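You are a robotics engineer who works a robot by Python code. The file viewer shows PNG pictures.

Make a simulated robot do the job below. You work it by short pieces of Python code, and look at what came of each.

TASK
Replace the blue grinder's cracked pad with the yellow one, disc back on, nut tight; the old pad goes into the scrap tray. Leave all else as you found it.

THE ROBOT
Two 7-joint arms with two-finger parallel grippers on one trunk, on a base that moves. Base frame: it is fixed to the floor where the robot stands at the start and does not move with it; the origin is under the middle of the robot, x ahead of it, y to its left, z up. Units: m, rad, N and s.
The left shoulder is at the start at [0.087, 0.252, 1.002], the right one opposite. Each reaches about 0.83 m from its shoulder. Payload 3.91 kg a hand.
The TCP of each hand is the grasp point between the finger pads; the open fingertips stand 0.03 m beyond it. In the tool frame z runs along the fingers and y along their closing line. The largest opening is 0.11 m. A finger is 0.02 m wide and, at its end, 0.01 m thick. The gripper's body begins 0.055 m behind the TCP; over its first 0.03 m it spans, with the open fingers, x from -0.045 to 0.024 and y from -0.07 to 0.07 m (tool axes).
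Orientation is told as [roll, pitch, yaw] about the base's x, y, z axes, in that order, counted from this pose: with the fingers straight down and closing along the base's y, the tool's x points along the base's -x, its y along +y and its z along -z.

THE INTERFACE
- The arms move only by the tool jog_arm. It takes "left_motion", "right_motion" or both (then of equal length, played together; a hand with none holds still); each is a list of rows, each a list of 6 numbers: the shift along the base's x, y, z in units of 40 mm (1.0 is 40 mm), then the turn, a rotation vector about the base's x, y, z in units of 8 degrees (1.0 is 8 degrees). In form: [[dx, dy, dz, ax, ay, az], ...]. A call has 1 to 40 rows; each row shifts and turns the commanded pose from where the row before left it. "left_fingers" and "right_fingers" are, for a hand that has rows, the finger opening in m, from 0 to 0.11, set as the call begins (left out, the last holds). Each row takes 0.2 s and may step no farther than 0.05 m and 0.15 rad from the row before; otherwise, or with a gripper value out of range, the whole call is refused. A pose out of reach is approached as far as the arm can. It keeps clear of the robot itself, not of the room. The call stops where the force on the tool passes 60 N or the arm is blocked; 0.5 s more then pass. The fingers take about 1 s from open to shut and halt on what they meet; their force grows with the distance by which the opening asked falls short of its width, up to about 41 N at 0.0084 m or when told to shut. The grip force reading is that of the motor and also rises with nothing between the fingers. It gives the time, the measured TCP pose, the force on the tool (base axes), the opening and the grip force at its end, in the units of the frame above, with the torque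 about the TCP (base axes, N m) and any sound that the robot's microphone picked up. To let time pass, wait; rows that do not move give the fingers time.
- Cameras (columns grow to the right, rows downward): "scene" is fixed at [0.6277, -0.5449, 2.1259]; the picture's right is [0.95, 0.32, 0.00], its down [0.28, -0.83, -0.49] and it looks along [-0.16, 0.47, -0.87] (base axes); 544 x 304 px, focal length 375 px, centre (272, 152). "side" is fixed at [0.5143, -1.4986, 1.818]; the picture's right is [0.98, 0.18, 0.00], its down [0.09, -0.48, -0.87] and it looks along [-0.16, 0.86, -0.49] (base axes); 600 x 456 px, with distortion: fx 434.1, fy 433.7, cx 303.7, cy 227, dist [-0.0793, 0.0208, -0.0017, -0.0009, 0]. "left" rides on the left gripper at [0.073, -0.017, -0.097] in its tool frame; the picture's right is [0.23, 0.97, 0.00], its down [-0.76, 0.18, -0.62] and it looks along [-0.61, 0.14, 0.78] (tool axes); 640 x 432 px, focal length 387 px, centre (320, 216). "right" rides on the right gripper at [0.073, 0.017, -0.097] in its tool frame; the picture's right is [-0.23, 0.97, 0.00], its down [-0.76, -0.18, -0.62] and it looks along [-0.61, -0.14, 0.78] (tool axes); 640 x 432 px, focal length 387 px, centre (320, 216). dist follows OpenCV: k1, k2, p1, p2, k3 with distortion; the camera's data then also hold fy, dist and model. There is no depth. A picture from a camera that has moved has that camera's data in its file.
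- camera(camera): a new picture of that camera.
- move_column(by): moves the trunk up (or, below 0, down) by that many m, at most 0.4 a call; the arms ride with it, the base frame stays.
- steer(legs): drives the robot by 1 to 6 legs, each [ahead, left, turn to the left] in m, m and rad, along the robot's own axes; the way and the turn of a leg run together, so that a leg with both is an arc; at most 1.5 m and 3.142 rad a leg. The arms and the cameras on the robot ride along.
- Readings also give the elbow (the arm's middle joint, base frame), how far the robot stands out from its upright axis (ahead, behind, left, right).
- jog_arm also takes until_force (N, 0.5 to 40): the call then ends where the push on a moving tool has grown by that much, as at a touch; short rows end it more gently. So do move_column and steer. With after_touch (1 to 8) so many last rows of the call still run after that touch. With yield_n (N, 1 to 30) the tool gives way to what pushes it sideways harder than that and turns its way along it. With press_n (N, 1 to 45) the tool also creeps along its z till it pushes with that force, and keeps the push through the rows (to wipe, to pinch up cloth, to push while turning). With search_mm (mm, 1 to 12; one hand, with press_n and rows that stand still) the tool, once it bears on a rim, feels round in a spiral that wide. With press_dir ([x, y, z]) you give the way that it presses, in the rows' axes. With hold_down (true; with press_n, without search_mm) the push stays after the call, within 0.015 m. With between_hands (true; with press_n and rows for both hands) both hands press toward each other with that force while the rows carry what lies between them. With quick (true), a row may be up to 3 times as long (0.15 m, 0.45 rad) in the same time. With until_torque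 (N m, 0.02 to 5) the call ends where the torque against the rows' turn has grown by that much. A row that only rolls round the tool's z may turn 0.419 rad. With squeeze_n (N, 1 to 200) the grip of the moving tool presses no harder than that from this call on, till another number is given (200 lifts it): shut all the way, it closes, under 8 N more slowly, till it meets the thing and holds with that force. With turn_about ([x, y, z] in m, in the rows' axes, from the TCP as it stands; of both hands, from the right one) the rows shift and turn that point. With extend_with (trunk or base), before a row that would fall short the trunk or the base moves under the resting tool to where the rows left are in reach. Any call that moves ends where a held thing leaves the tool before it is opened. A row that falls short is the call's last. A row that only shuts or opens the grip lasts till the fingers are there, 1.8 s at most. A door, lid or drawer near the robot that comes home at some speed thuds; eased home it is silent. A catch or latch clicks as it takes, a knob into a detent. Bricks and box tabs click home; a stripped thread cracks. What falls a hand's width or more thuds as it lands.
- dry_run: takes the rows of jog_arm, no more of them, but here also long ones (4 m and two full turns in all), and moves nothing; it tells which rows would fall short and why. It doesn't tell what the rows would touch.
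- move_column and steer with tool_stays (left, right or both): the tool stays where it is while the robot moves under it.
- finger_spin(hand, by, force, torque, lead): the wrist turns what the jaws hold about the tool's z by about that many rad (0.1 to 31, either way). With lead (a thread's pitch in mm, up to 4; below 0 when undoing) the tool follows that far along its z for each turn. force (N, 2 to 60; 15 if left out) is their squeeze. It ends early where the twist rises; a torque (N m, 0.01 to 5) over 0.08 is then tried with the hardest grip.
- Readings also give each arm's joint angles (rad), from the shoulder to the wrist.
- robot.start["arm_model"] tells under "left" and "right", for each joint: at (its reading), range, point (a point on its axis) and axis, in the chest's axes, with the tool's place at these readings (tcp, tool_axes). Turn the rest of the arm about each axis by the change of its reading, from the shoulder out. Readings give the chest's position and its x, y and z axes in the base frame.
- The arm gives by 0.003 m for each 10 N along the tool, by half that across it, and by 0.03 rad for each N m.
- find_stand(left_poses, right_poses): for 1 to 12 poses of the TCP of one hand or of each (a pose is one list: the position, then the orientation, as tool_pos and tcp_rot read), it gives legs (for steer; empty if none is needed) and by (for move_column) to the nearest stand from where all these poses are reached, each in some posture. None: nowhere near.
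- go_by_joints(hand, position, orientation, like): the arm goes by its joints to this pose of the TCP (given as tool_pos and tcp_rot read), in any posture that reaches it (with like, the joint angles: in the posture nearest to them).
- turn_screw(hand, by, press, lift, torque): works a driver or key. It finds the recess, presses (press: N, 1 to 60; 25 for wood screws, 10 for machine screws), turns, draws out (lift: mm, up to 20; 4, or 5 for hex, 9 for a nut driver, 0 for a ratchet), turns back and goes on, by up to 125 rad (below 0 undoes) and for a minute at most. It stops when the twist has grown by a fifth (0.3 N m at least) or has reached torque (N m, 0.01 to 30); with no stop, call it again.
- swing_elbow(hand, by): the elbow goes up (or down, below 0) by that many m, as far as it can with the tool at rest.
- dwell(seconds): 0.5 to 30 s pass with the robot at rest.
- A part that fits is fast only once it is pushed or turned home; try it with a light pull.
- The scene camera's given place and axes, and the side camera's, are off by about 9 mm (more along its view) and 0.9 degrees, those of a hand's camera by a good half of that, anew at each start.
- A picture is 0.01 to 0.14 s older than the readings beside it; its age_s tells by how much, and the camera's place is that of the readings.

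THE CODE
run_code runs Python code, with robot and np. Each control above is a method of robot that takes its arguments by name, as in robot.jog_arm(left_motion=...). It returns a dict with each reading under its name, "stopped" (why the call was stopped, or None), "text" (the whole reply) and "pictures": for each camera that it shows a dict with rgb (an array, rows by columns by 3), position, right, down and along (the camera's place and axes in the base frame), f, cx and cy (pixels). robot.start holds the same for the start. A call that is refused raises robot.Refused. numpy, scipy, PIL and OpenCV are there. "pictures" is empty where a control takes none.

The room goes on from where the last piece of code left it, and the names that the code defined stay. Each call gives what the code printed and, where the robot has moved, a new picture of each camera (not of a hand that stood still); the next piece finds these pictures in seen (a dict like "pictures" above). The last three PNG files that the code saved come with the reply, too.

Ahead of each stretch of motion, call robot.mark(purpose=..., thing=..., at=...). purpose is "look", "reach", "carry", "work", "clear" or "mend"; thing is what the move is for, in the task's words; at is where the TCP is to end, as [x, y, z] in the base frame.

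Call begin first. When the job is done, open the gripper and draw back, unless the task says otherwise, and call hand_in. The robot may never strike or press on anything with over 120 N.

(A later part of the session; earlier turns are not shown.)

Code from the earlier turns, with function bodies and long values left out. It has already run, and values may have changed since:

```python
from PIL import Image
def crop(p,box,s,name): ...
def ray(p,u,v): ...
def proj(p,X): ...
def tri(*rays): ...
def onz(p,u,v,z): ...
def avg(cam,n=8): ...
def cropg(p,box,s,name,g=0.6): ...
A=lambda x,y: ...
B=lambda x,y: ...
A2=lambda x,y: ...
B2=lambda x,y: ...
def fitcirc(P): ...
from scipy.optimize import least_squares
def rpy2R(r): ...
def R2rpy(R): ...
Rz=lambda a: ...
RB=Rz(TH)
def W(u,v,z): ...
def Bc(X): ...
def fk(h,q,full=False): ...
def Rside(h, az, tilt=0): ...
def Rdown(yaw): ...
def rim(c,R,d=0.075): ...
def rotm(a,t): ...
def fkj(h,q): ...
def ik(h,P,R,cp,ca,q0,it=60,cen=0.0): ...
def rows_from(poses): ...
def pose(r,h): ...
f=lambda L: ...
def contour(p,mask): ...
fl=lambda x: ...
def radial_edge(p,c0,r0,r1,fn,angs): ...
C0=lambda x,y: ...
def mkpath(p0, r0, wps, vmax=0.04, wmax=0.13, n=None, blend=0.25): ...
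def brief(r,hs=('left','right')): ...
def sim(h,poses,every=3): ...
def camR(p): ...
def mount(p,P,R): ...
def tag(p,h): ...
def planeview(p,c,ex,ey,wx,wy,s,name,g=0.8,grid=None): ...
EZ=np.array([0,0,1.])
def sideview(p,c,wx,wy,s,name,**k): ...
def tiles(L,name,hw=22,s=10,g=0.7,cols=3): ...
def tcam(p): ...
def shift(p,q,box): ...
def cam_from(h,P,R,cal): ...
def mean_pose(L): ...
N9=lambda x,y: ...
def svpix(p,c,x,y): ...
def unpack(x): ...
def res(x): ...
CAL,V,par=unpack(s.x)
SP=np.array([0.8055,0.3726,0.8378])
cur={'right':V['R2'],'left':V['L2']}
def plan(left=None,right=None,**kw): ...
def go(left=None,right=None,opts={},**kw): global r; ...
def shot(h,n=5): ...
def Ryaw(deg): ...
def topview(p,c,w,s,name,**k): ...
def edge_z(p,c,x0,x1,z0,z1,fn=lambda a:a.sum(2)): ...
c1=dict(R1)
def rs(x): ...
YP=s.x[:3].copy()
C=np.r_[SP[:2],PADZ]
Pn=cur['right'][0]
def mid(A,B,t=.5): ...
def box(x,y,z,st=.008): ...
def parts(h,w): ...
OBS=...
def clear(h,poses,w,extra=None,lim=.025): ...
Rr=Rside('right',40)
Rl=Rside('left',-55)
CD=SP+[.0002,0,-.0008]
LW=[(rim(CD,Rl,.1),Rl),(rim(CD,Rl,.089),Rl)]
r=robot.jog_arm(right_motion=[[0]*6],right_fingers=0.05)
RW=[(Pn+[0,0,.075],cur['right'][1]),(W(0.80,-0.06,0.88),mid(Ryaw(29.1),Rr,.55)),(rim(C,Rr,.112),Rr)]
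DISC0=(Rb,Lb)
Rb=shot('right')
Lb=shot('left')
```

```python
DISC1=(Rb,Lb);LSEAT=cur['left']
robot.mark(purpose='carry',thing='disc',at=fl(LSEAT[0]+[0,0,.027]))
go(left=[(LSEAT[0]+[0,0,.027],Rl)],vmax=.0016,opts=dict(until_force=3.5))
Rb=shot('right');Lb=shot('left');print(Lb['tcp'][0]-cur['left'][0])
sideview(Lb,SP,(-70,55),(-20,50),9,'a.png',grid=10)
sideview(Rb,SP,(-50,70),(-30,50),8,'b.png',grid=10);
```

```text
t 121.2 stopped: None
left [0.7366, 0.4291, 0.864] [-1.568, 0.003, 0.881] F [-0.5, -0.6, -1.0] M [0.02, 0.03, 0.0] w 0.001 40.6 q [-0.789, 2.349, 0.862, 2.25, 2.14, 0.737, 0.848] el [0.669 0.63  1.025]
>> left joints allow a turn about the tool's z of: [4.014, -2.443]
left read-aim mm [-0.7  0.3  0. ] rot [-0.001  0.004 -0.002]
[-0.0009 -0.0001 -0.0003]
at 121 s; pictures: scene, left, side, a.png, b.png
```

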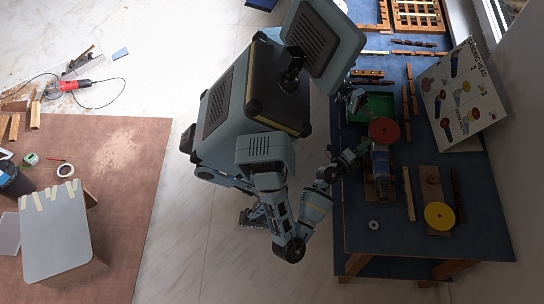

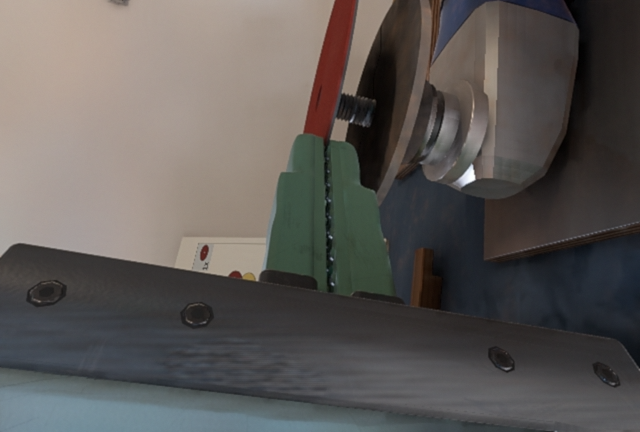

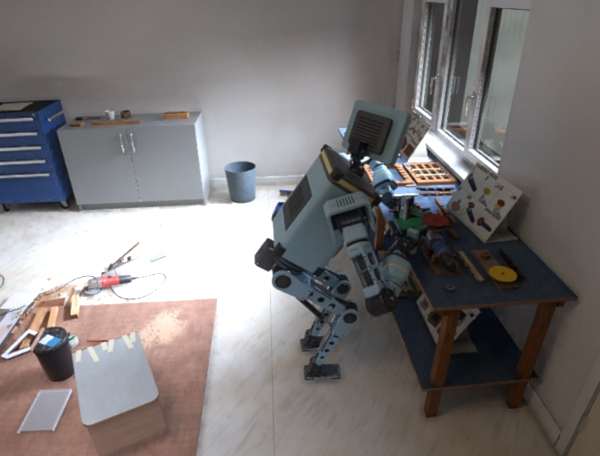

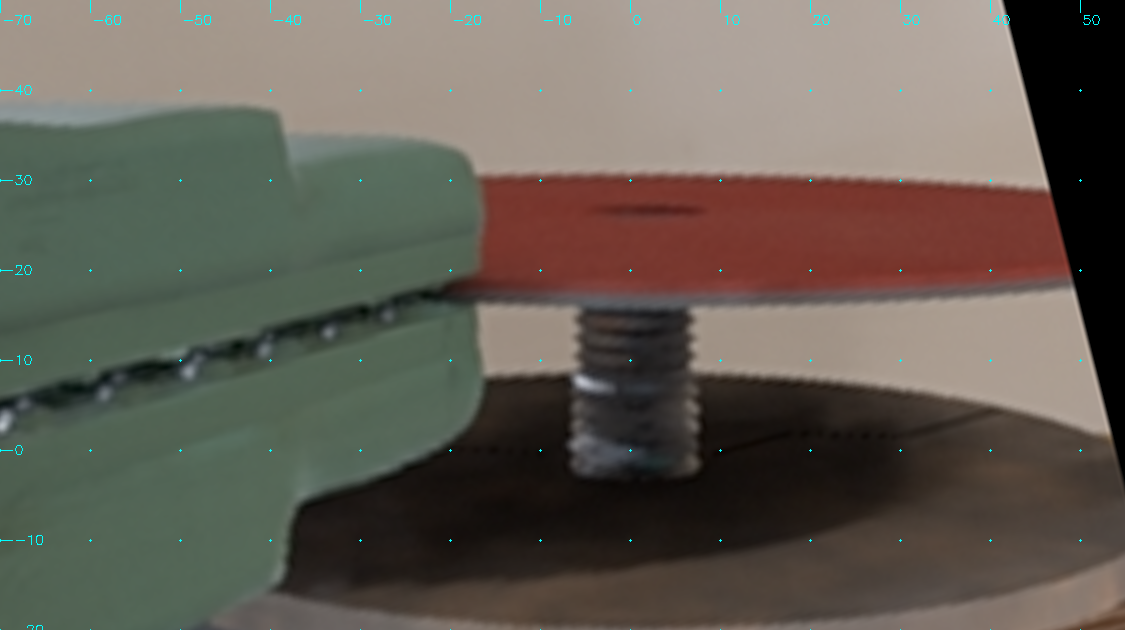

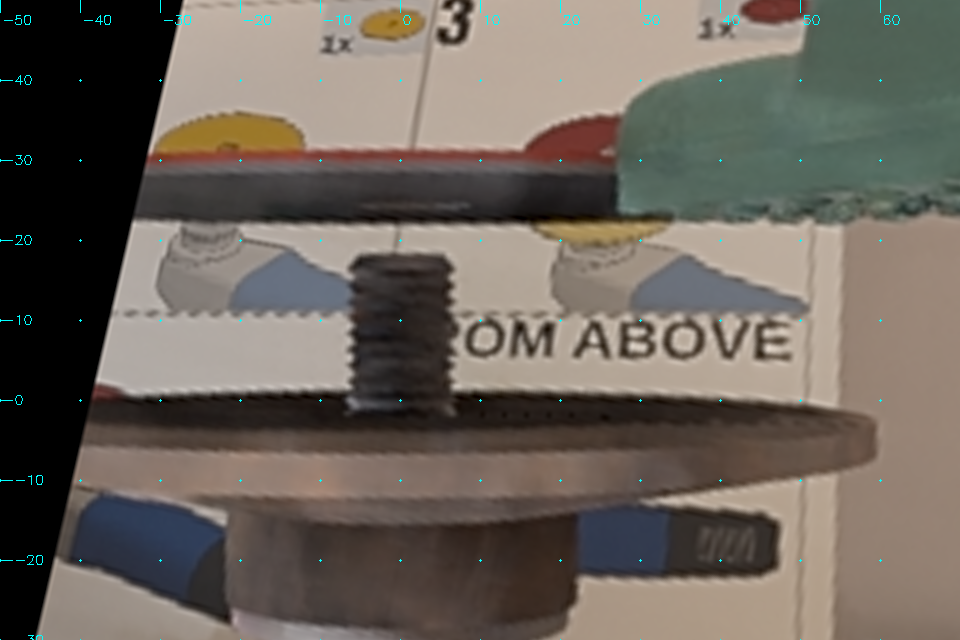

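```python
DISC2=(Rb,Lb)
r=robot.dwell(seconds=1.5);brief(r,['left'])
Rb=shot('right');Lb=shot('left');DISC3=(Rb,Lb)
def toolcam(p):
    q=dict(p);q.update(cam_from(p['h'],*(LSEAT if p['h']=='left' else p['tcp']),CAL[p['h']]));return q
def holex(p):
    a=sideview(toolcam(p),SP,(-15,15),(-3,3),20,None)[...,0];bg=np.median(a[:,np.r_[0:60,-60:0]]);w=np.clip(bg-a-3,0,None)
    return (w.sum(0)@np.arange(-15,15,.05))/w.sum(),3-(w.sum(1)@np.arange(len(w)))/w.sum()/20
print(holex(DISC2[1]),holex(DISC3[1]))
ims=[]
for Rq,Lq in (DISC0,DISC1,DISC2,DISC3):
    q=dict(Rq);q.update({k:DISC0[0][k] for k in ('position','right','down','along')})
    ims.append(np.hstack([sideview(toolcam(Lq),SP,(-35,20),(-14,8),12,None),sideview(q,SP,(-20,30),(12,34) if len(ims)>1 else (-8,14),12,None)]))
Image.fromarray((255*(np.clip(np.vstack(ims),0,255)/255)**.7).astype(np.uint8)).save('a.png')
```

```text
t 122.7 stopped: None
left [0.7367, 0.4291, 0.8639] [-1.568, 0.003, 0.881] F [-0.6, -0.1, 0.0] M [0.02, 0.01, -0.01] w 0.001 41.0 q [-0.791, 2.349, 0.862, 2.25, 2.14, 0.737, 0.848] el [0.669 0.63  1.025]
>> left_mean force: [0.02, 0.05, -0.18]
>> right_mean force: [0.27, 0.0, 0.21]
(np.float64(1.5821814246263703), np.float64(0.29239771192253494)) (np.float64(1.5667429746536656), np.float64(0.19139170518181592))
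at 123 s; pictures: scene, side, a.png
```

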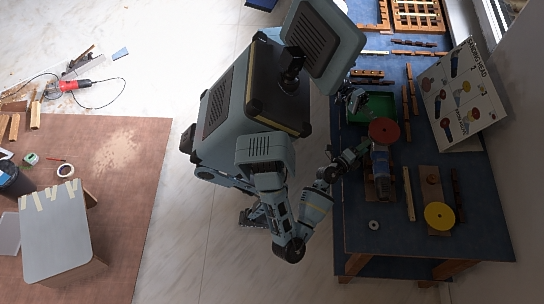

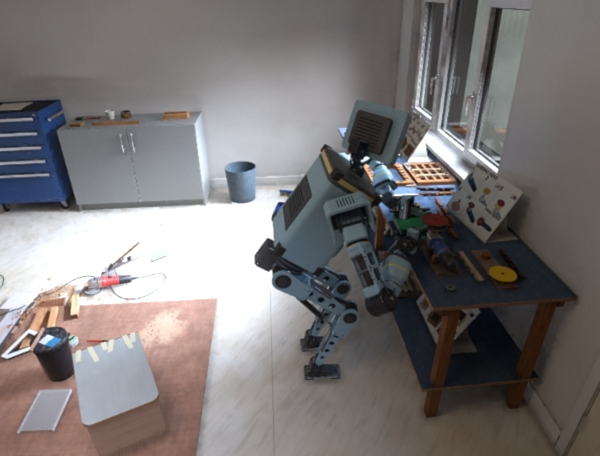

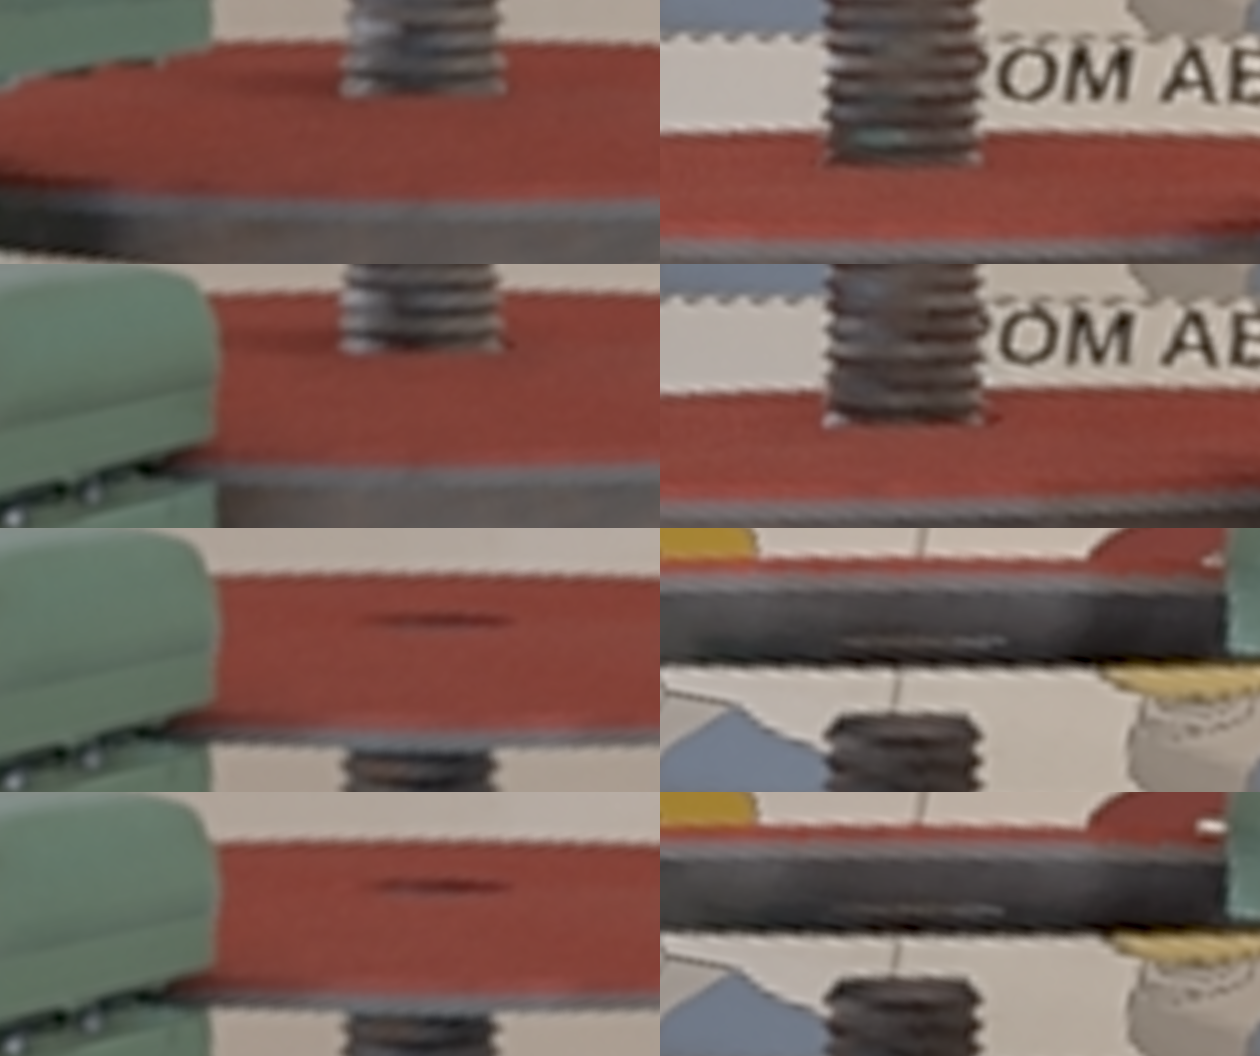

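```python
LUP=cur['left']
cur['right']=mean_pose([DISC0[0]['tcp'],DISC1[0]['tcp'],DISC3[0]['tcp']]);cur['right']=(cur['right'][0]+[0,0,.0005],cur['right'][1]);print(cur['right'][0],R2rpy(cur['right'][1]))
C=np.r_[SP[:2],0.8335]
Rp=Rside('left',-50);LPARK=(rim(W(0.885,0.47,0.915),Rp,.0885),Rp)
LW=[(LUP[0]+W(0,0.02,.02),Rl),LPARK]
RW=[(rim(C,Rr,.10),Rr),(rim(C,Rr,.0745),Rr)]
clear('right',mkpath(*cur['right'],RW),.026)
t=robot.dry_run(**plan(left=LW,right=RW,blend=.5,vmax=.022))['text'];print(t)
if t.startswith('every'):
    robot.mark(purpose='reach',thing='cracked pad',at=fl(RW[-1][0]))
    go(left=LW,right=RW,blend=.5,vmax=.022,opts=dict(right_fingers=0.024))
Rb=shot('right');Lb=shot('left');print(Rb['tcp'][0]-cur['right'][0],holex(Lb))
sideview(toolcam(Lb),SP,(-70,55),(-20,20),9,'a.png',grid=10)
sideview(Rb,SP,(-50,70),(-45,35),8,'b.png',grid=10);
```

```text
[0.743  0.2798 0.8327] [ 1.5658  0.0045 -0.5986]
right {('fing', 'grinder'): (0.004, 2), ('body', 'blocks'): (0.0113, 2)}
every row is in reach
t 126.7 stopped: None
left [0.6533, 0.7401, 0.9151] [-1.57, 0.0, 0.971] F [0.2, -0.6, -0.1] M [-0.02, 0.01, -0.02] w 0.001 41.1 q [-0.386, 1.419, 0.789, 1.962, 0.089, 0.606, 2.84] el [0.409 0.74  0.972]
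right [0.7622, 0.3128, 0.835] [1.573, 0.0, -0.605] F [-0.3, 0.5, -0.3] M [0.0, 0.01, -0.02] w 0.0239 0.0 q [1.004, 0.702, -0.904, 2.307, -0.274, -0.555, 2.541] el [ 0.532 -0.294  0.763]
>> left joints allow a turn about the tool's z of: [6.283, -0.175]
>> right joints allow a turn about the tool's z of: [2.094, -6.283]
left read-aim mm [ 0.3 -0.6  0.1] rot [0.    0.001 0.001]
right read-aim mm [-1.2  1.7  1.5] rot [ 0.002 -0.001 -0.005]
[-0.0004  0.0017  0.0009] (np.float64(2.1799878107572406), np.float64(0.99955309551446))
at 127 s; pictures: scene, right, left, side, a.png, b.png
```

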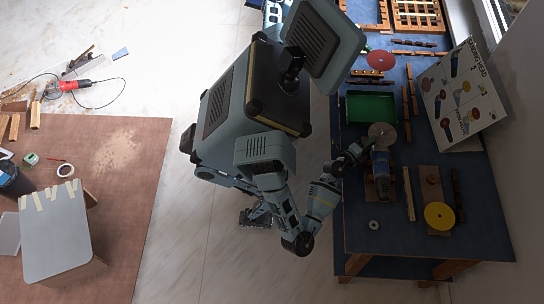

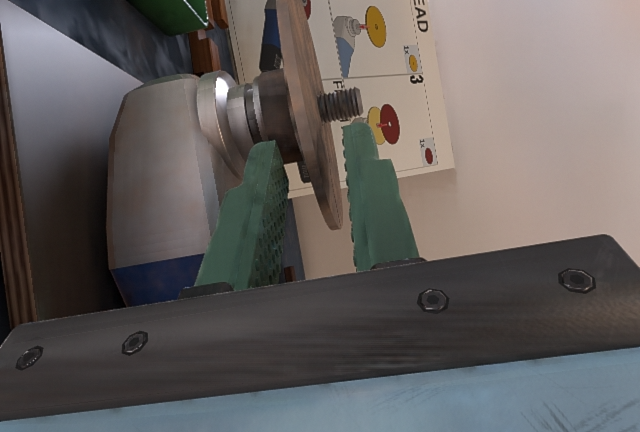

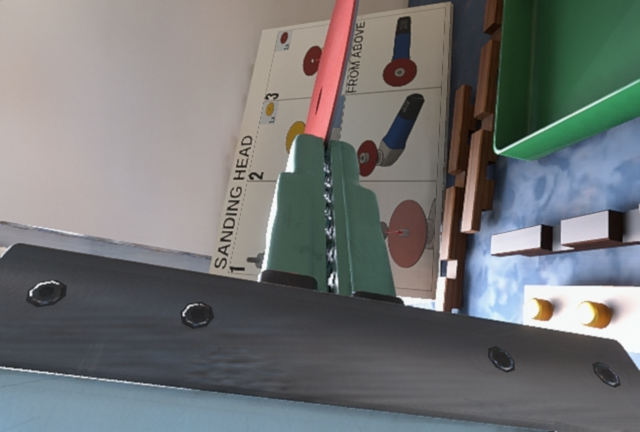

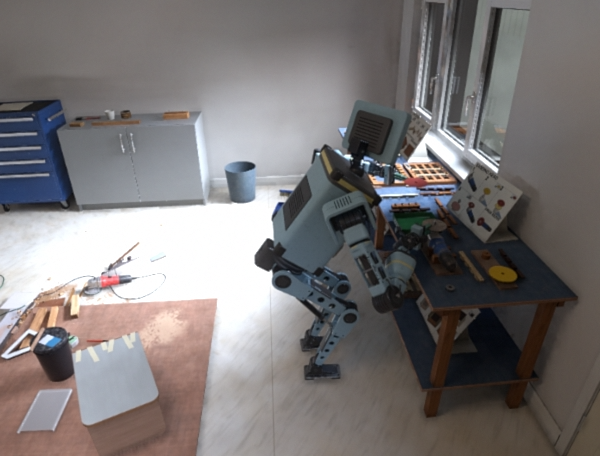

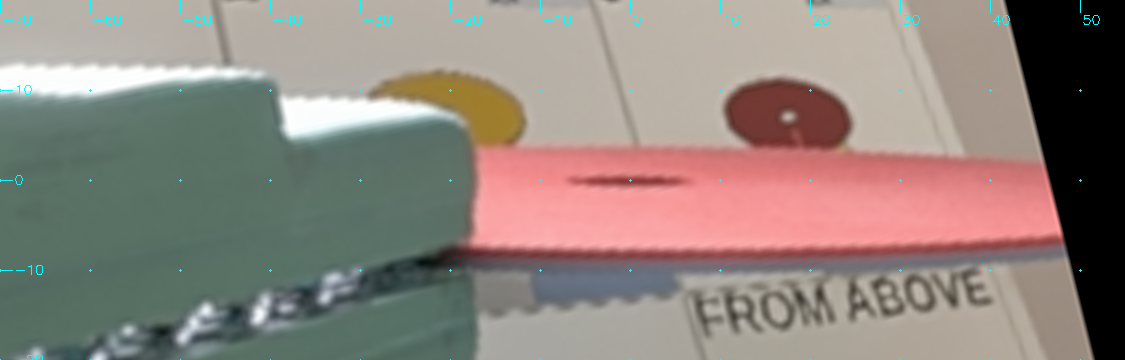

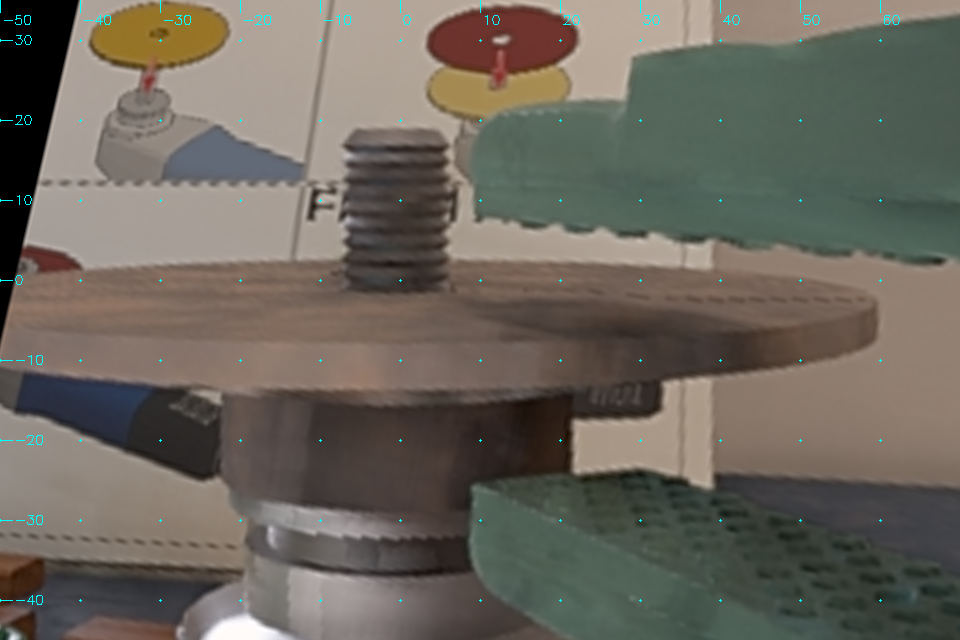

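```python
OLD0=Rb;PARK0=Lb
cur['right']=Rb['tcp']
PG0=rim(C,Rr,.0735)
robot.mark(purpose='reach',thing='cracked pad',at=fl(PG0))
go(right=[(PG0,Rr)],n=3,opts=dict(right_fingers=0.0))
OLD1=shot('right');sideview(OLD1,SP,(-50,70),(-45,35),8,'b.png',grid=10)
robot.mark(purpose='carry',thing='cracked pad',at=fl(PG0+[0,0,.055]))
go(right=[(PG0+[0,0,.055],Rr)],vmax=.003,opts=dict(until_force=6))
OLD2=Rb=shot('right');Lb=shot('left')
sideview(toolcam(Lb),SP,(-70,55),(-20,20),9,'a.png',grid=10)
sideview(Rb,SP,(-50,70),(-45,70),8,'c.png',grid=10);
```

```text
t 127.4 stopped: None
right [0.7635, 0.3121, 0.8334] [1.568, 0.0, -0.595] F [-0.3, 0.3, 0.0] M [-0.03, 0.04, 0.05] w 0.0057 41.9 q [1.009, 0.714, -0.906, 2.304, -0.26, -0.539, 2.543] el [ 0.536 -0.296  0.77 ]
>> right joints allow a turn about the tool's z of: [2.094, -6.283]
right read-aim mm [-0.5  0.1 -0.1] rot [-0.002  0.002  0.005]
t 131.9 stopped: None
right [0.7633, 0.3108, 0.8898] [1.57, -0.001, -0.598] F [0.3, -0.3, -0.3] M [-0.07, 0.07, 0.03] w 0.0057 41.1 q [1.164, 0.738, -0.918, 2.4, -0.099, -0.688, 2.517] el [ 0.568 -0.3    0.792]
>> right joints allow a turn about the tool's z of: [1.92, -6.283]
right read-aim mm [-0.7 -1.2  1.3] rot [-0.001 -0.     0.002]
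at 132 s; pictures: scene, right, side, b.png, a.png, c.png
```

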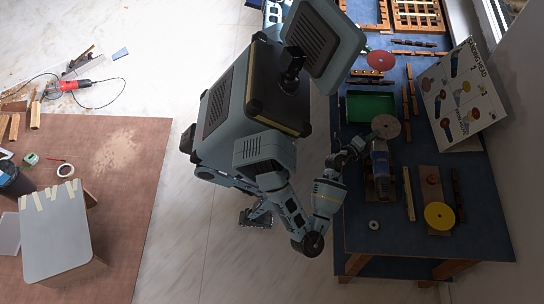

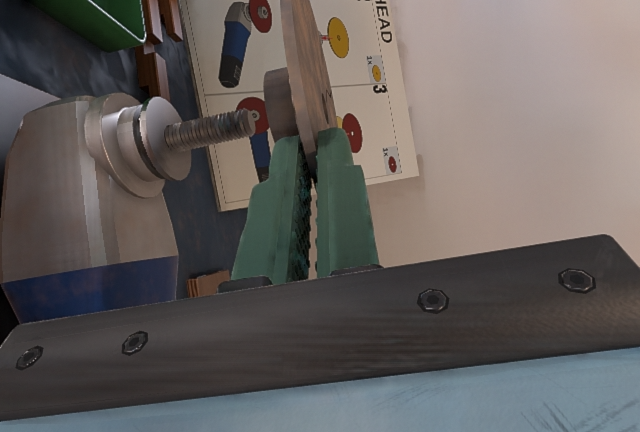

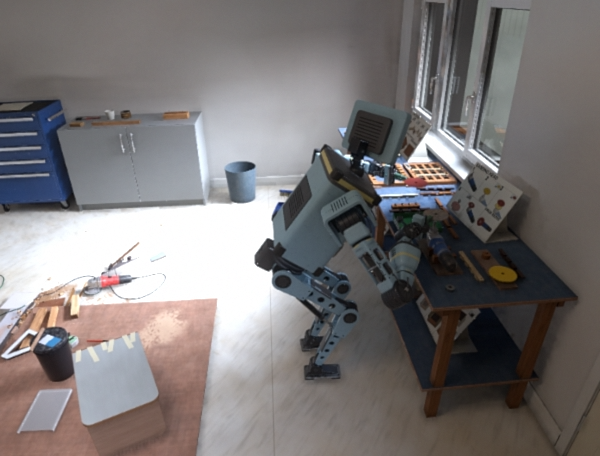

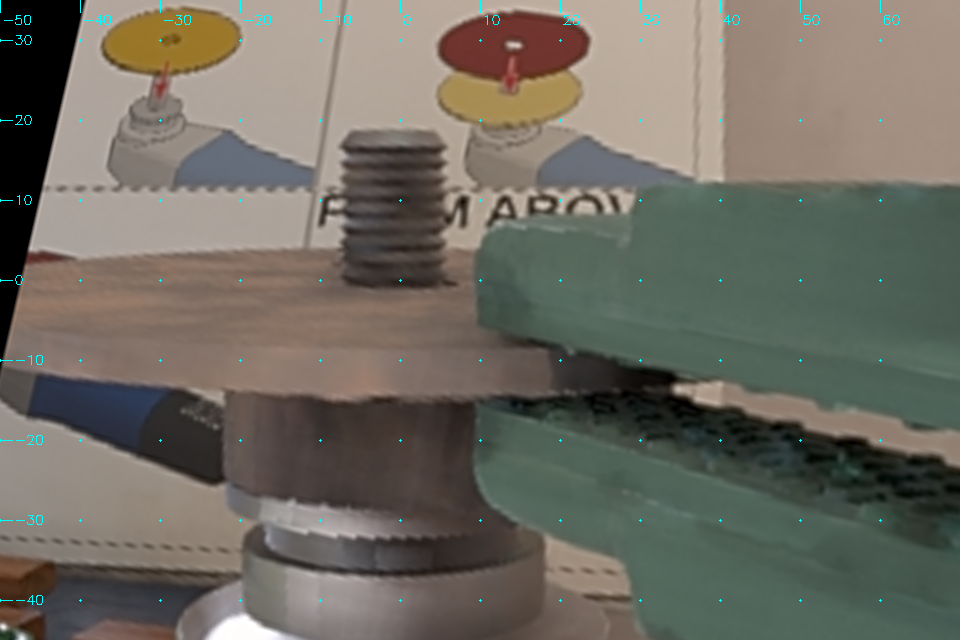

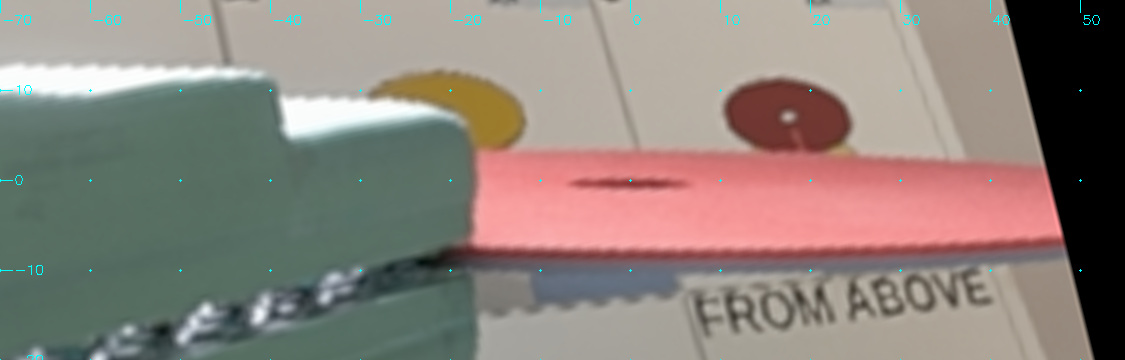

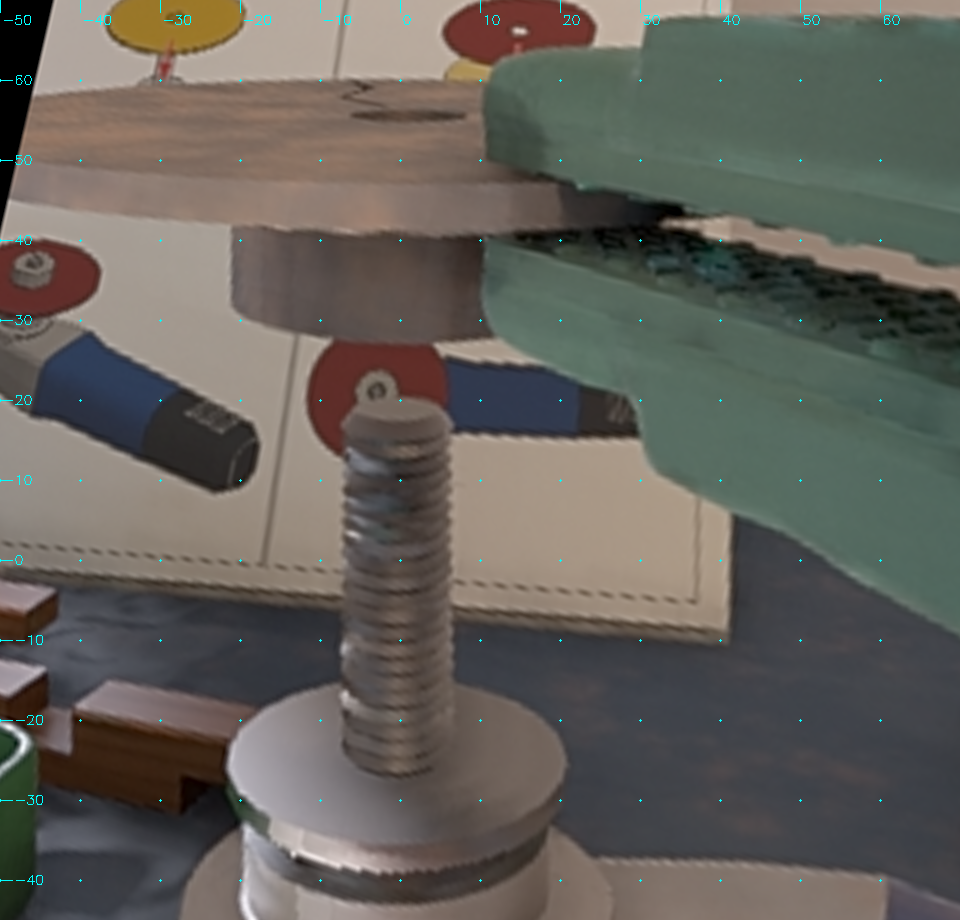

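```python
th=np.linspace(0,2*np.pi,48)
def padcloud(d): return np.vstack([np.c_[rad*np.cos(th),y+0*th,d+rad*np.sin(th)] for rad,y in [(.0575,.003),(.0575,-.001),(.04,-.005),(.022,-.019),(.01,-.019)]])
Rt=Rside('right',45,35);TRc=W(0.89,0.347,0.765)
PT=rim(TRc,Rt,.0735)
RW=[(rim(W(0.882,0.26,0.885),Rside('right',43,10),.0735),Rside('right',43,10)),(PT+[0,0,.05],Rside('right',45,32)),(PT,Rt)]
ps=mkpath(*cur['right'],RW,blend=.5,vmax=.022,wmax=.1)
clear('right',ps+[(PT-[0,0,.009],Rt)],.006,padcloud(.0735));clear('right',[(PT-[0,0,.009]-Rt[:,2]*s,Rt) for s in (0,.02,.04)],.07)
t=robot.dry_run(right_motion=rows_from(ps+[(PT-[0,0,.015],Rt)]))['text'];print(t)
```

```text
right {('held', 'spindle'): (0.0122, 2), ('held', 'table'): (0.0022, 16), ('held', 'tray_l'): (0.0249, 14), ('body', 'tray_r'): (0.0174, 16), ('body', 'tray_n'): (0.0192, 16)}
right {('fing', 'table'): (0.0241, 0), ('fing', 'tray_r'): (0.0161, 1), ('body', 'tray_r'): (0.0174, 0), ('body', 'tray_n'): (0.0192, 0)}
every row is in reach
at 132 s; pictures: scene, side
```

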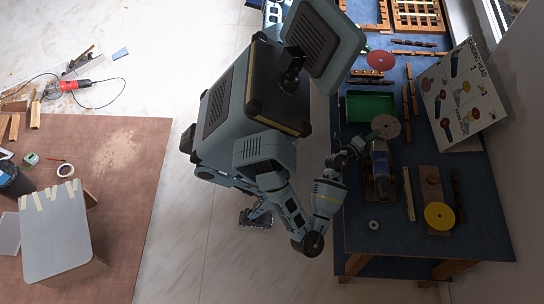

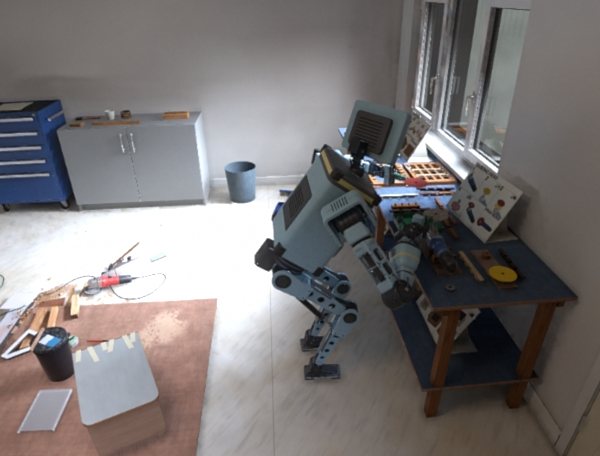

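```python
robot.mark(purpose='carry',thing='cracked pad',at=fl(PT-[0,0,.009]))
go(right=RW,blend=.5,vmax=.022,wmax=.1)
if not r['stopped']:
    go(right=[(PT-[0,0,.013],Rt)],vmax=.003,opts=dict(until_force=2.0))
Rb=shot('right');Lb=shot('left')
sideview(toolcam(Lb),SP,(-70,55),(-20,20),9,'a.png',grid=10);Image.fromarray(Lb['rgb']).save('b.png')
```

```text
t 135.2 stopped: None
right [0.735, 0.5209, 0.8065] [0.964, 0.001, -0.512] F [-0.2, -0.2, -1.5] M [-0.06, -0.02, 0.0] w 0.0057 41.1 q [1.567, 0.089, -1.232, 1.822, 0.372, -1.19, 2.3] el [ 0.696 -0.097  0.821]
>> right joints allow a turn about the tool's z of: [1.396, -3.665]
right read-aim mm [ 0.7 -0.2 -0.7] rot [ 0.004 -0.001  0.001]
t 137.0 stopped: None
right [0.7349, 0.5204, 0.7951] [0.971, 0.0, -0.514] F [-0.4, 0.2, 0.2] M [0.04, -0.05, -0.02] w 0.0057 40.4 q [1.543, 0.093, -1.241, 1.813, 0.344, -1.168, 2.299] el [ 0.691 -0.103  0.815]
>> right joints allow a turn about the tool's z of: [1.396, -3.491]
right read-aim mm [ 0.6 -0.7  0.9] rot [ 0.01  -0.005 -0.001]
at 137 s; pictures: scene, right, side, a.png, b.png
```

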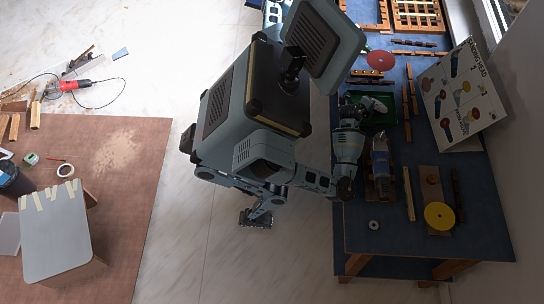

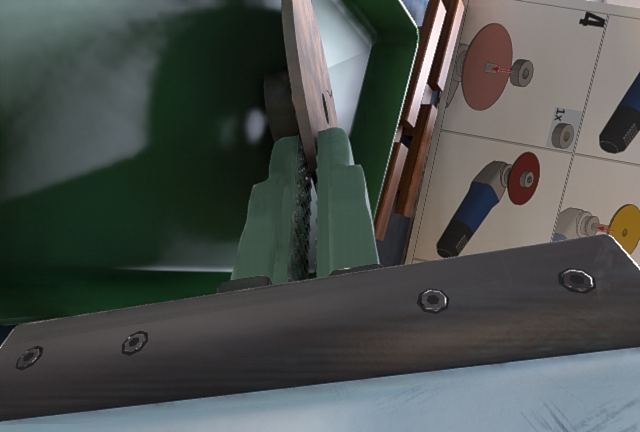

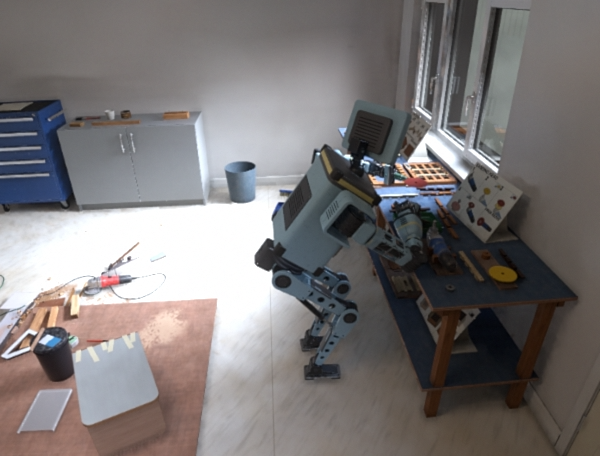

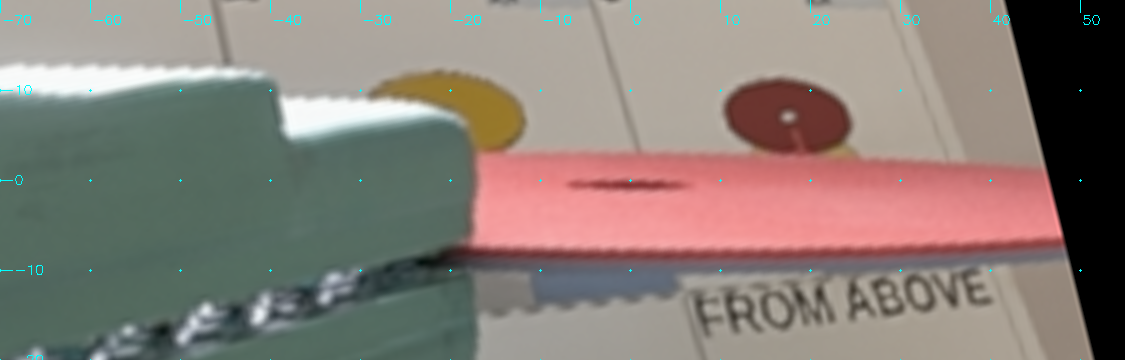

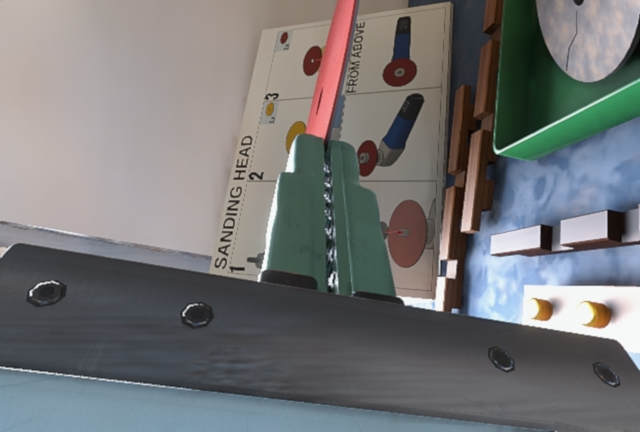

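```python
Pt=cur['right'][0]
back=W(np.cos(np.pi/4),np.sin(np.pi/4),0)
robot.mark(purpose='clear',thing='cracked pad',at=fl(Pt-back*.03+[0,0,.01]))
r=robot.jog_arm(right_motion=[[0]*6],right_fingers=0.064);brief(r,['right'])
go(right=[(Pt-back*.03+[0,0,.008],Rt)],vmax=.008)
Lb=shot('left');Image.fromarray(Lb['rgb']).save('b.png')
tc=cam_from('right',np.zeros(3),np.eye(3),CAL['right'])
for q in [(610,235),(16,316)]:
    o,d=ray(tc,*q);print('rail end',o+d*(-.055-o[2])/d[2])
def parts(h,w):
    s=1 if h=='right' else -1
    f=np.r_[box((-.01,.01),(w/2,w/2+.01),(.01,.03),.004),box((-.01,.01),(w/2,w/2+.016),(-.06,.01))]
    return dict(fing=np.r_[f,f*[1,-1,1]],body=box((-.045,.024),(-.058,.058),(-.085,-.055)),back=box((-.05,.04),(-.055,.055),(-.23,-.085),.015),cam=box((.055,.095),(s*.017-.02,s*.017+.02),(-.125,-.08)))
def ypose(az,t,YP=YP,hb=.0222):
    a=np.radians(t);R=Rside('right',az,t);hd=W(np.cos(np.radians(az)),np.sin(np.radians(az)),0)
    tip=YP+hd*(.022-.0655*np.cos(a)+(hb-.003)*np.sin(a))+EZ*(-hb+.0655*np.sin(a)+(hb-.003)*np.cos(a))
    return tip-.03*R[:,2],R
PY,Ry=ypose(38,14)
RW=[(W(0.80,0.255,0.875),Rside('right',45,32)),(W(0.81,0.08,0.905),Rside('right',44,26)),(W(0.93,-0.17,0.88),Rside('right',40,18)),(PY-Ry[:,2]*.05+[0,0,.04],Ry),(PY-Ry[:,2]*.035+[0,0,.008],Ry)]
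ps=mkpath(*cur['right'],RW,blend=.5,vmax=.035,wmax=.1)
clear('right',ps,.055);clear('right',[(PY,Ry)],.048)
print(len(ps),robot.dry_run(right_motion=rows_from(ps+[(PY,Ry)]))['text']);sim('right',ps)
```

```text
t 138.0 stopped: None
right [0.7344, 0.5213, 0.7949] [0.961, 0.003, -0.513] F [-0.7, -0.5, -0.7] M [-0.01, 0.02, -0.01] w 0.0644 0.1 q [1.545, 0.091, -1.239, 1.812, 0.349, -1.175, 2.297] el [ 0.691 -0.098  0.812]
>> left_mean force: [-0.06, -0.07, -0.15]
>> right_mean force: [-0.07, 0.08, -0.34]
>> right joints allow a turn about the tool's z of: [1.396, -3.491]
t 139.7 stopped: None
right [0.7199, 0.4932, 0.8031] [0.961, 0.003, -0.513] F [1.2, -0.3, -0.3] M [0.03, 0.01, 0.0] w 0.0644 0.0 q [1.534, 0.15, -1.241, 1.941, 0.347, -1.237, 2.327] el [ 0.687 -0.118  0.809]
>> right joints allow a turn about the tool's z of: [1.396, -3.84]
right read-aim mm [ 0.3 -1.8  0.9] rot [0.002 0.002 0.   ]
rail end [ 0.0226  0.0554 -0.055 ]
rail end [ 0.0254 -0.0522 -0.055 ]
right {('fing', 'tray_r'): (0.0118, 0)}
right {('fing', 'table'): (0.0139, 0), ('fing', 'board'): (0.0068, 0), ('body', 'table'): (0.0121, 0), ('back', 'table'): (0.0223, 0)}
23 every row is in reach
0 [ 1.54  0.15 -1.24  1.94  0.35 -1.24  2.33] 0.0 el [ 0.69 -0.12  0.81] wr [0.72 0.17 0.91] tcp [0.826 0.283 0.802]
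3 [ 1.59  0.19 -1.17  2.11  0.4  -1.36  2.35] 0.0 el [ 0.7  -0.13  0.83] wr [0.69 0.14 0.96] tcp [0.806 0.257 0.859]
6 [ 1.56  0.46 -1.04  2.33  0.52 -1.32  2.32] 0.0 el [ 0.68 -0.22  0.84] wr [0.69 0.05 0.98] tcp [0.805 0.168 0.89 ]
9 [ 1.48  0.8  -0.88  2.41  0.7  -1.07  2.22] 0.0 el [ 0.62 -0.32  0.86] wr [ 0.7  -0.05  0.98] tcp [0.822 0.07  0.9  ]
12 [ 1.4   1.1  -0.79  2.3   0.93 -0.7   2.01] 0.0 el [ 0.55 -0.38  0.9 ] wr [ 0.73 -0.14  0.97] tcp [ 0.86  -0.024  0.895]
15 [ 1.41  1.27 -0.85  2.06  1.4  -0.41  1.53] 0.0 el [ 0.51 -0.41  0.94] wr [ 0.77 -0.23  0.95] tcp [ 0.904 -0.116  0.885]
18 [ 1.29  1.22 -0.74  1.73  2.06 -0.42  0.77] 0.0 el [ 0.52 -0.4   0.92] wr [ 0.81 -0.31  0.91] tcp [ 0.954 -0.198  0.859]
21 [ 1.22  1.02 -0.61  1.41  2.22 -0.55  0.4 ] 0.0 el [ 0.54 -0.37  0.86] wr [ 0.85 -0.35  0.85] tcp [ 0.997 -0.235  0.802]
22 [ 1.21  0.99 -0.6   1.38  2.22 -0.56  0.38] 0.0 el [ 0.55 -0.36  0.86] wr [ 0.86 -0.35  0.84] tcp [ 1.001 -0.232  0.792]
at 140 s; pictures: scene, right, side, b.png
```

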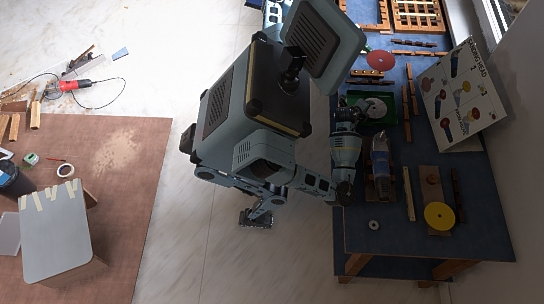

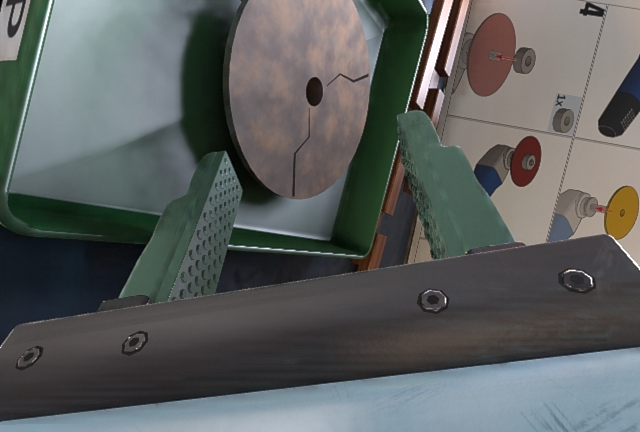

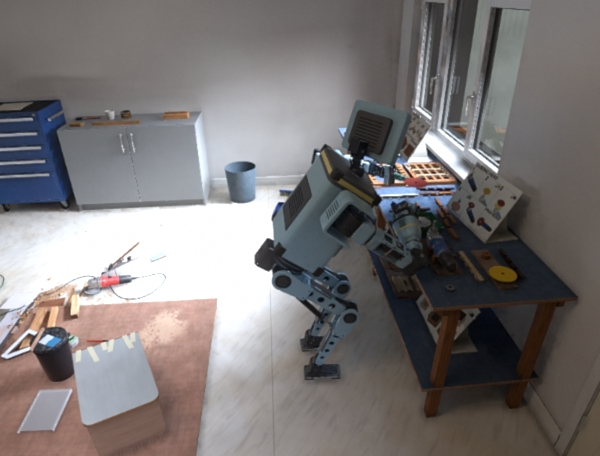

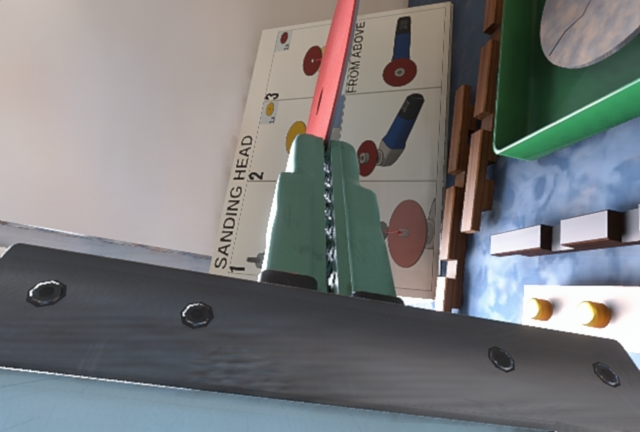

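```python
robot.mark(purpose='reach',thing='yellow pad',at=fl(PY))
go(right=RW,blend=.5,vmax=.035,wmax=.1,opts=dict(right_fingers=0.05))
Rb=shot('right');Lb=shot('left');print(Rb['tcp'][0]-cur['right'][0])
sideview(toolcam(Lb),SP,(-70,55),(-20,20),9,'a.png',grid=10)
sideview(Rb,YP,(-65,75),(-55,35),8,'b.png',grid=10,g=.65);
```

```text
t 144.5 stopped: None
right [1.0265, 0.0448, 0.7911] [1.328, 0.002, -0.634] F [-0.8, -0.2, -0.4] M [0.03, -0.02, -0.01] w 0.0505 0.1 q [1.196, 0.979, -0.571, 1.388, 2.19, -0.572, 0.393] el [ 0.547 -0.364  0.851]
>> right joints allow a turn about the tool's z of: [2.967, -3.491]
right read-aim mm [ 0.3 -0.7 -0.5] rot [0.002 0.001 0.001]
[ 0.0002 -0.0001 -0.0008]
at 144 s; pictures: scene, right, side, a.png, b.png
```

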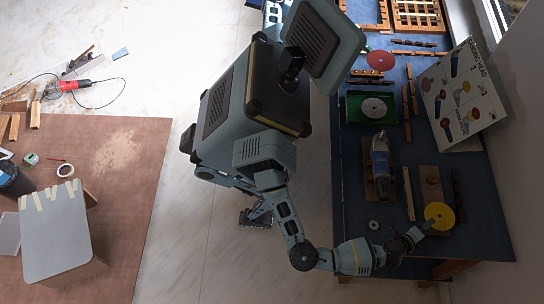

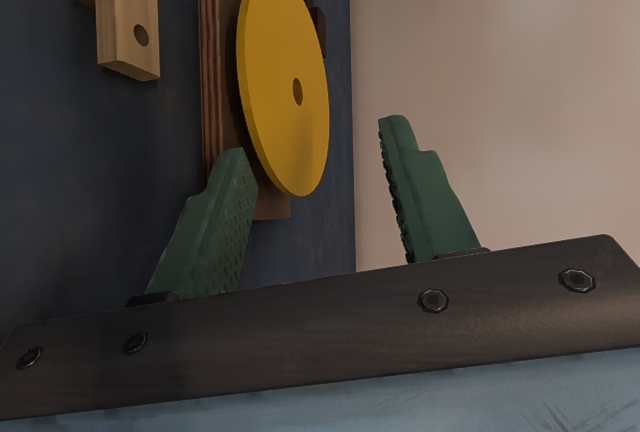

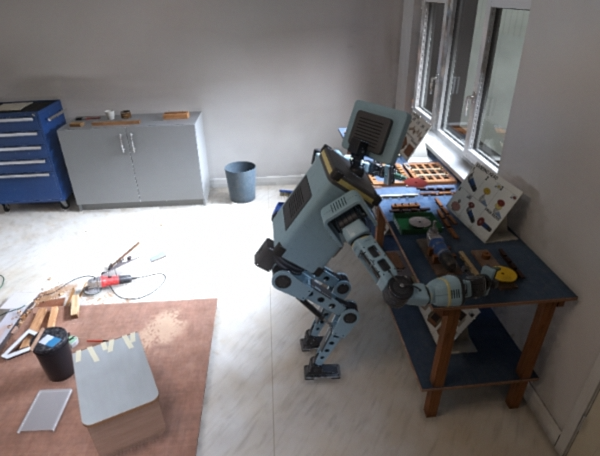

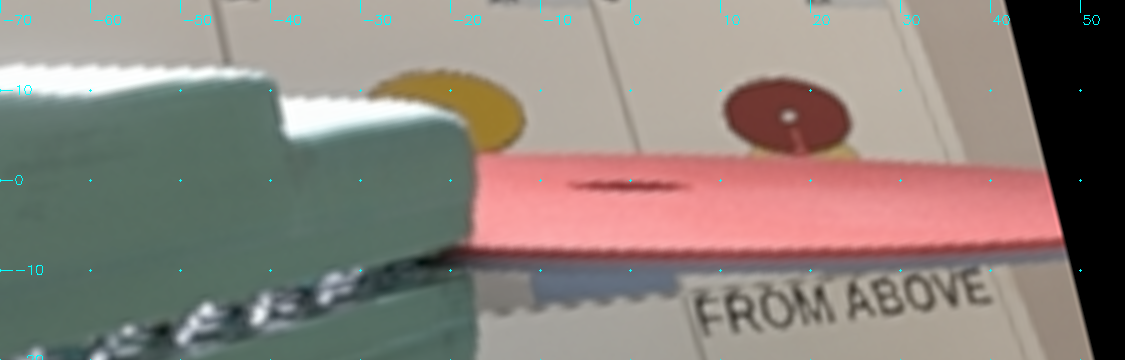

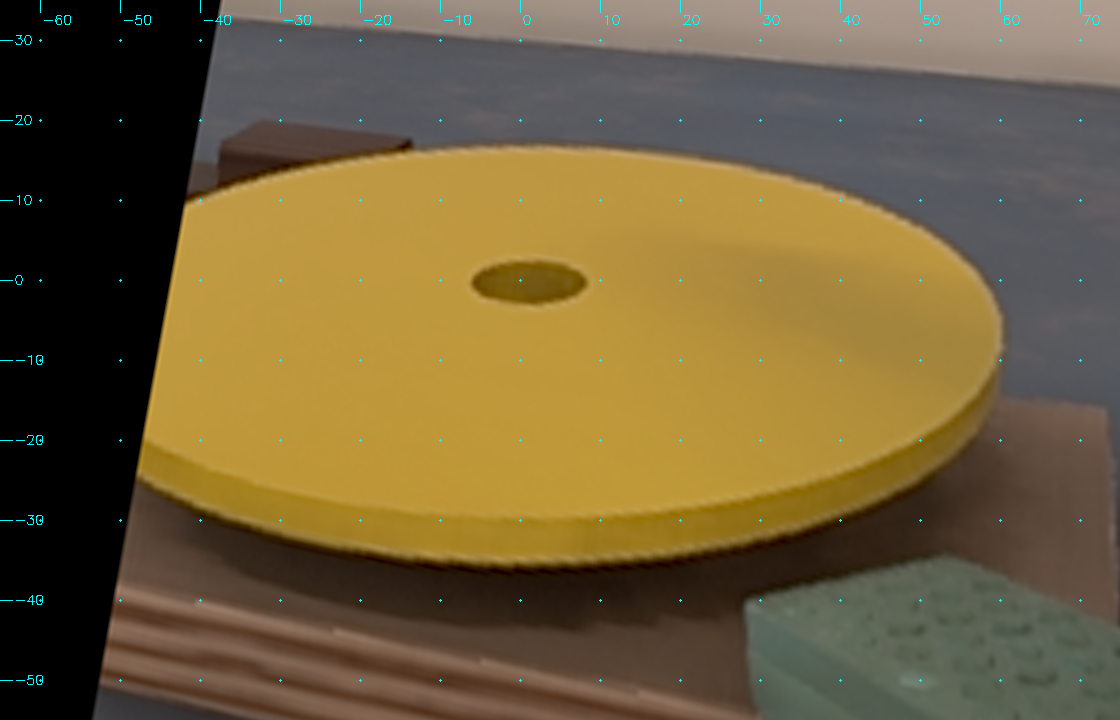

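```python
Y0=Rb
sv=lambda x,y:svpix(Rb,YP,x/8-65,35-y/8)
pts=[(Rb,sv(*q)) for q in [(190,205),(400,152),(530,145),(760,167),(900,218),(985,290),(1002,332),(900,455),(760,500),(520,519),(300,494),(150,441)]]
hq=sv(529,282)
def rs(x):
    t=np.linspace(0,2*np.pi,6000);Cc=np.c_[x[0]+.0575*np.cos(t),x[1]+.0575*np.sin(t),x[2]+0*t]
    return np.r_[[np.linalg.norm(proj(p,Cc)-q,axis=1).min()*np.sign(np.linalg.norm(onz(p,*q,x[2])[:2]-x[:2])-.0575) for p,q in pts],proj(Rb,x)[0]-hq]
s=least_squares(rs,YP,x_scale=.001,diff_step=1e-4);print(s.x,(s.x-YP)*1000,s.fun.round(1));print(tri(ray(Rb,*hq),ray(c1,398,248.1)))
YP2=s.x.copy()
print('board far corner',[(z,Bc(onz(Rb,*sv(1105,408),z))) for z in (.727,.73,.733)])
print('board near top edge',[(z,Bc(onz(Rb,*sv(480,660),z))) for z in (.727,.73,.733)])
print('from c1',[(z,Bc(onz(c1,330+63/5,130+467/5,z)),Bc(onz(c1,330+108/5,130+668/5,z))) for z in (.727,.73,.733)])
print('board foot',Bc(onz(Rb,*sv(300,717),.72)),Bc(onz(c1,330+61/5,130+446/5,.72)))
```

```text
[1.0886 0.1265 0.7542] [ 3.1553  0.5306 -1.3807] [-0.4  0.4  0.4  0.8 -0.  -0.7 -0.1  0.8  0.6 -0.2 -0.3 -0.3  0.   0.3]
(array([1.0867, 0.126 , 0.7547]), [0.0006, 0.0006])
board far corner [(0.727, array([ 1.1305, -0.2414,  0.727 ])), (0.73, array([ 1.1235, -0.2411,  0.73  ])), (0.733, array([ 1.1165, -0.2409,  0.733 ]))]
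board near top edge [(0.727, array([ 1.0484, -0.1759,  0.727 ])), (0.73, array([ 1.0437, -0.1775,  0.73  ])), (0.733, array([ 1.0391, -0.1791,  0.733 ]))]
from c1 [(0.727, array([ 1.0429, -0.2389,  0.727 ]), array([ 1.124 , -0.2406,  0.727 ])), (0.73, array([ 1.0405, -0.2385,  0.73  ]), array([ 1.1209, -0.2403,  0.73  ])), (0.733, array([ 1.038 , -0.2382,  0.733 ]), array([ 1.1179, -0.2399,  0.733 ]))]
board foot [ 1.044 -0.157  0.72 ] [ 1.0411 -0.2388  0.72  ]
at 144 s; pictures: none, as the robot has not moved
```

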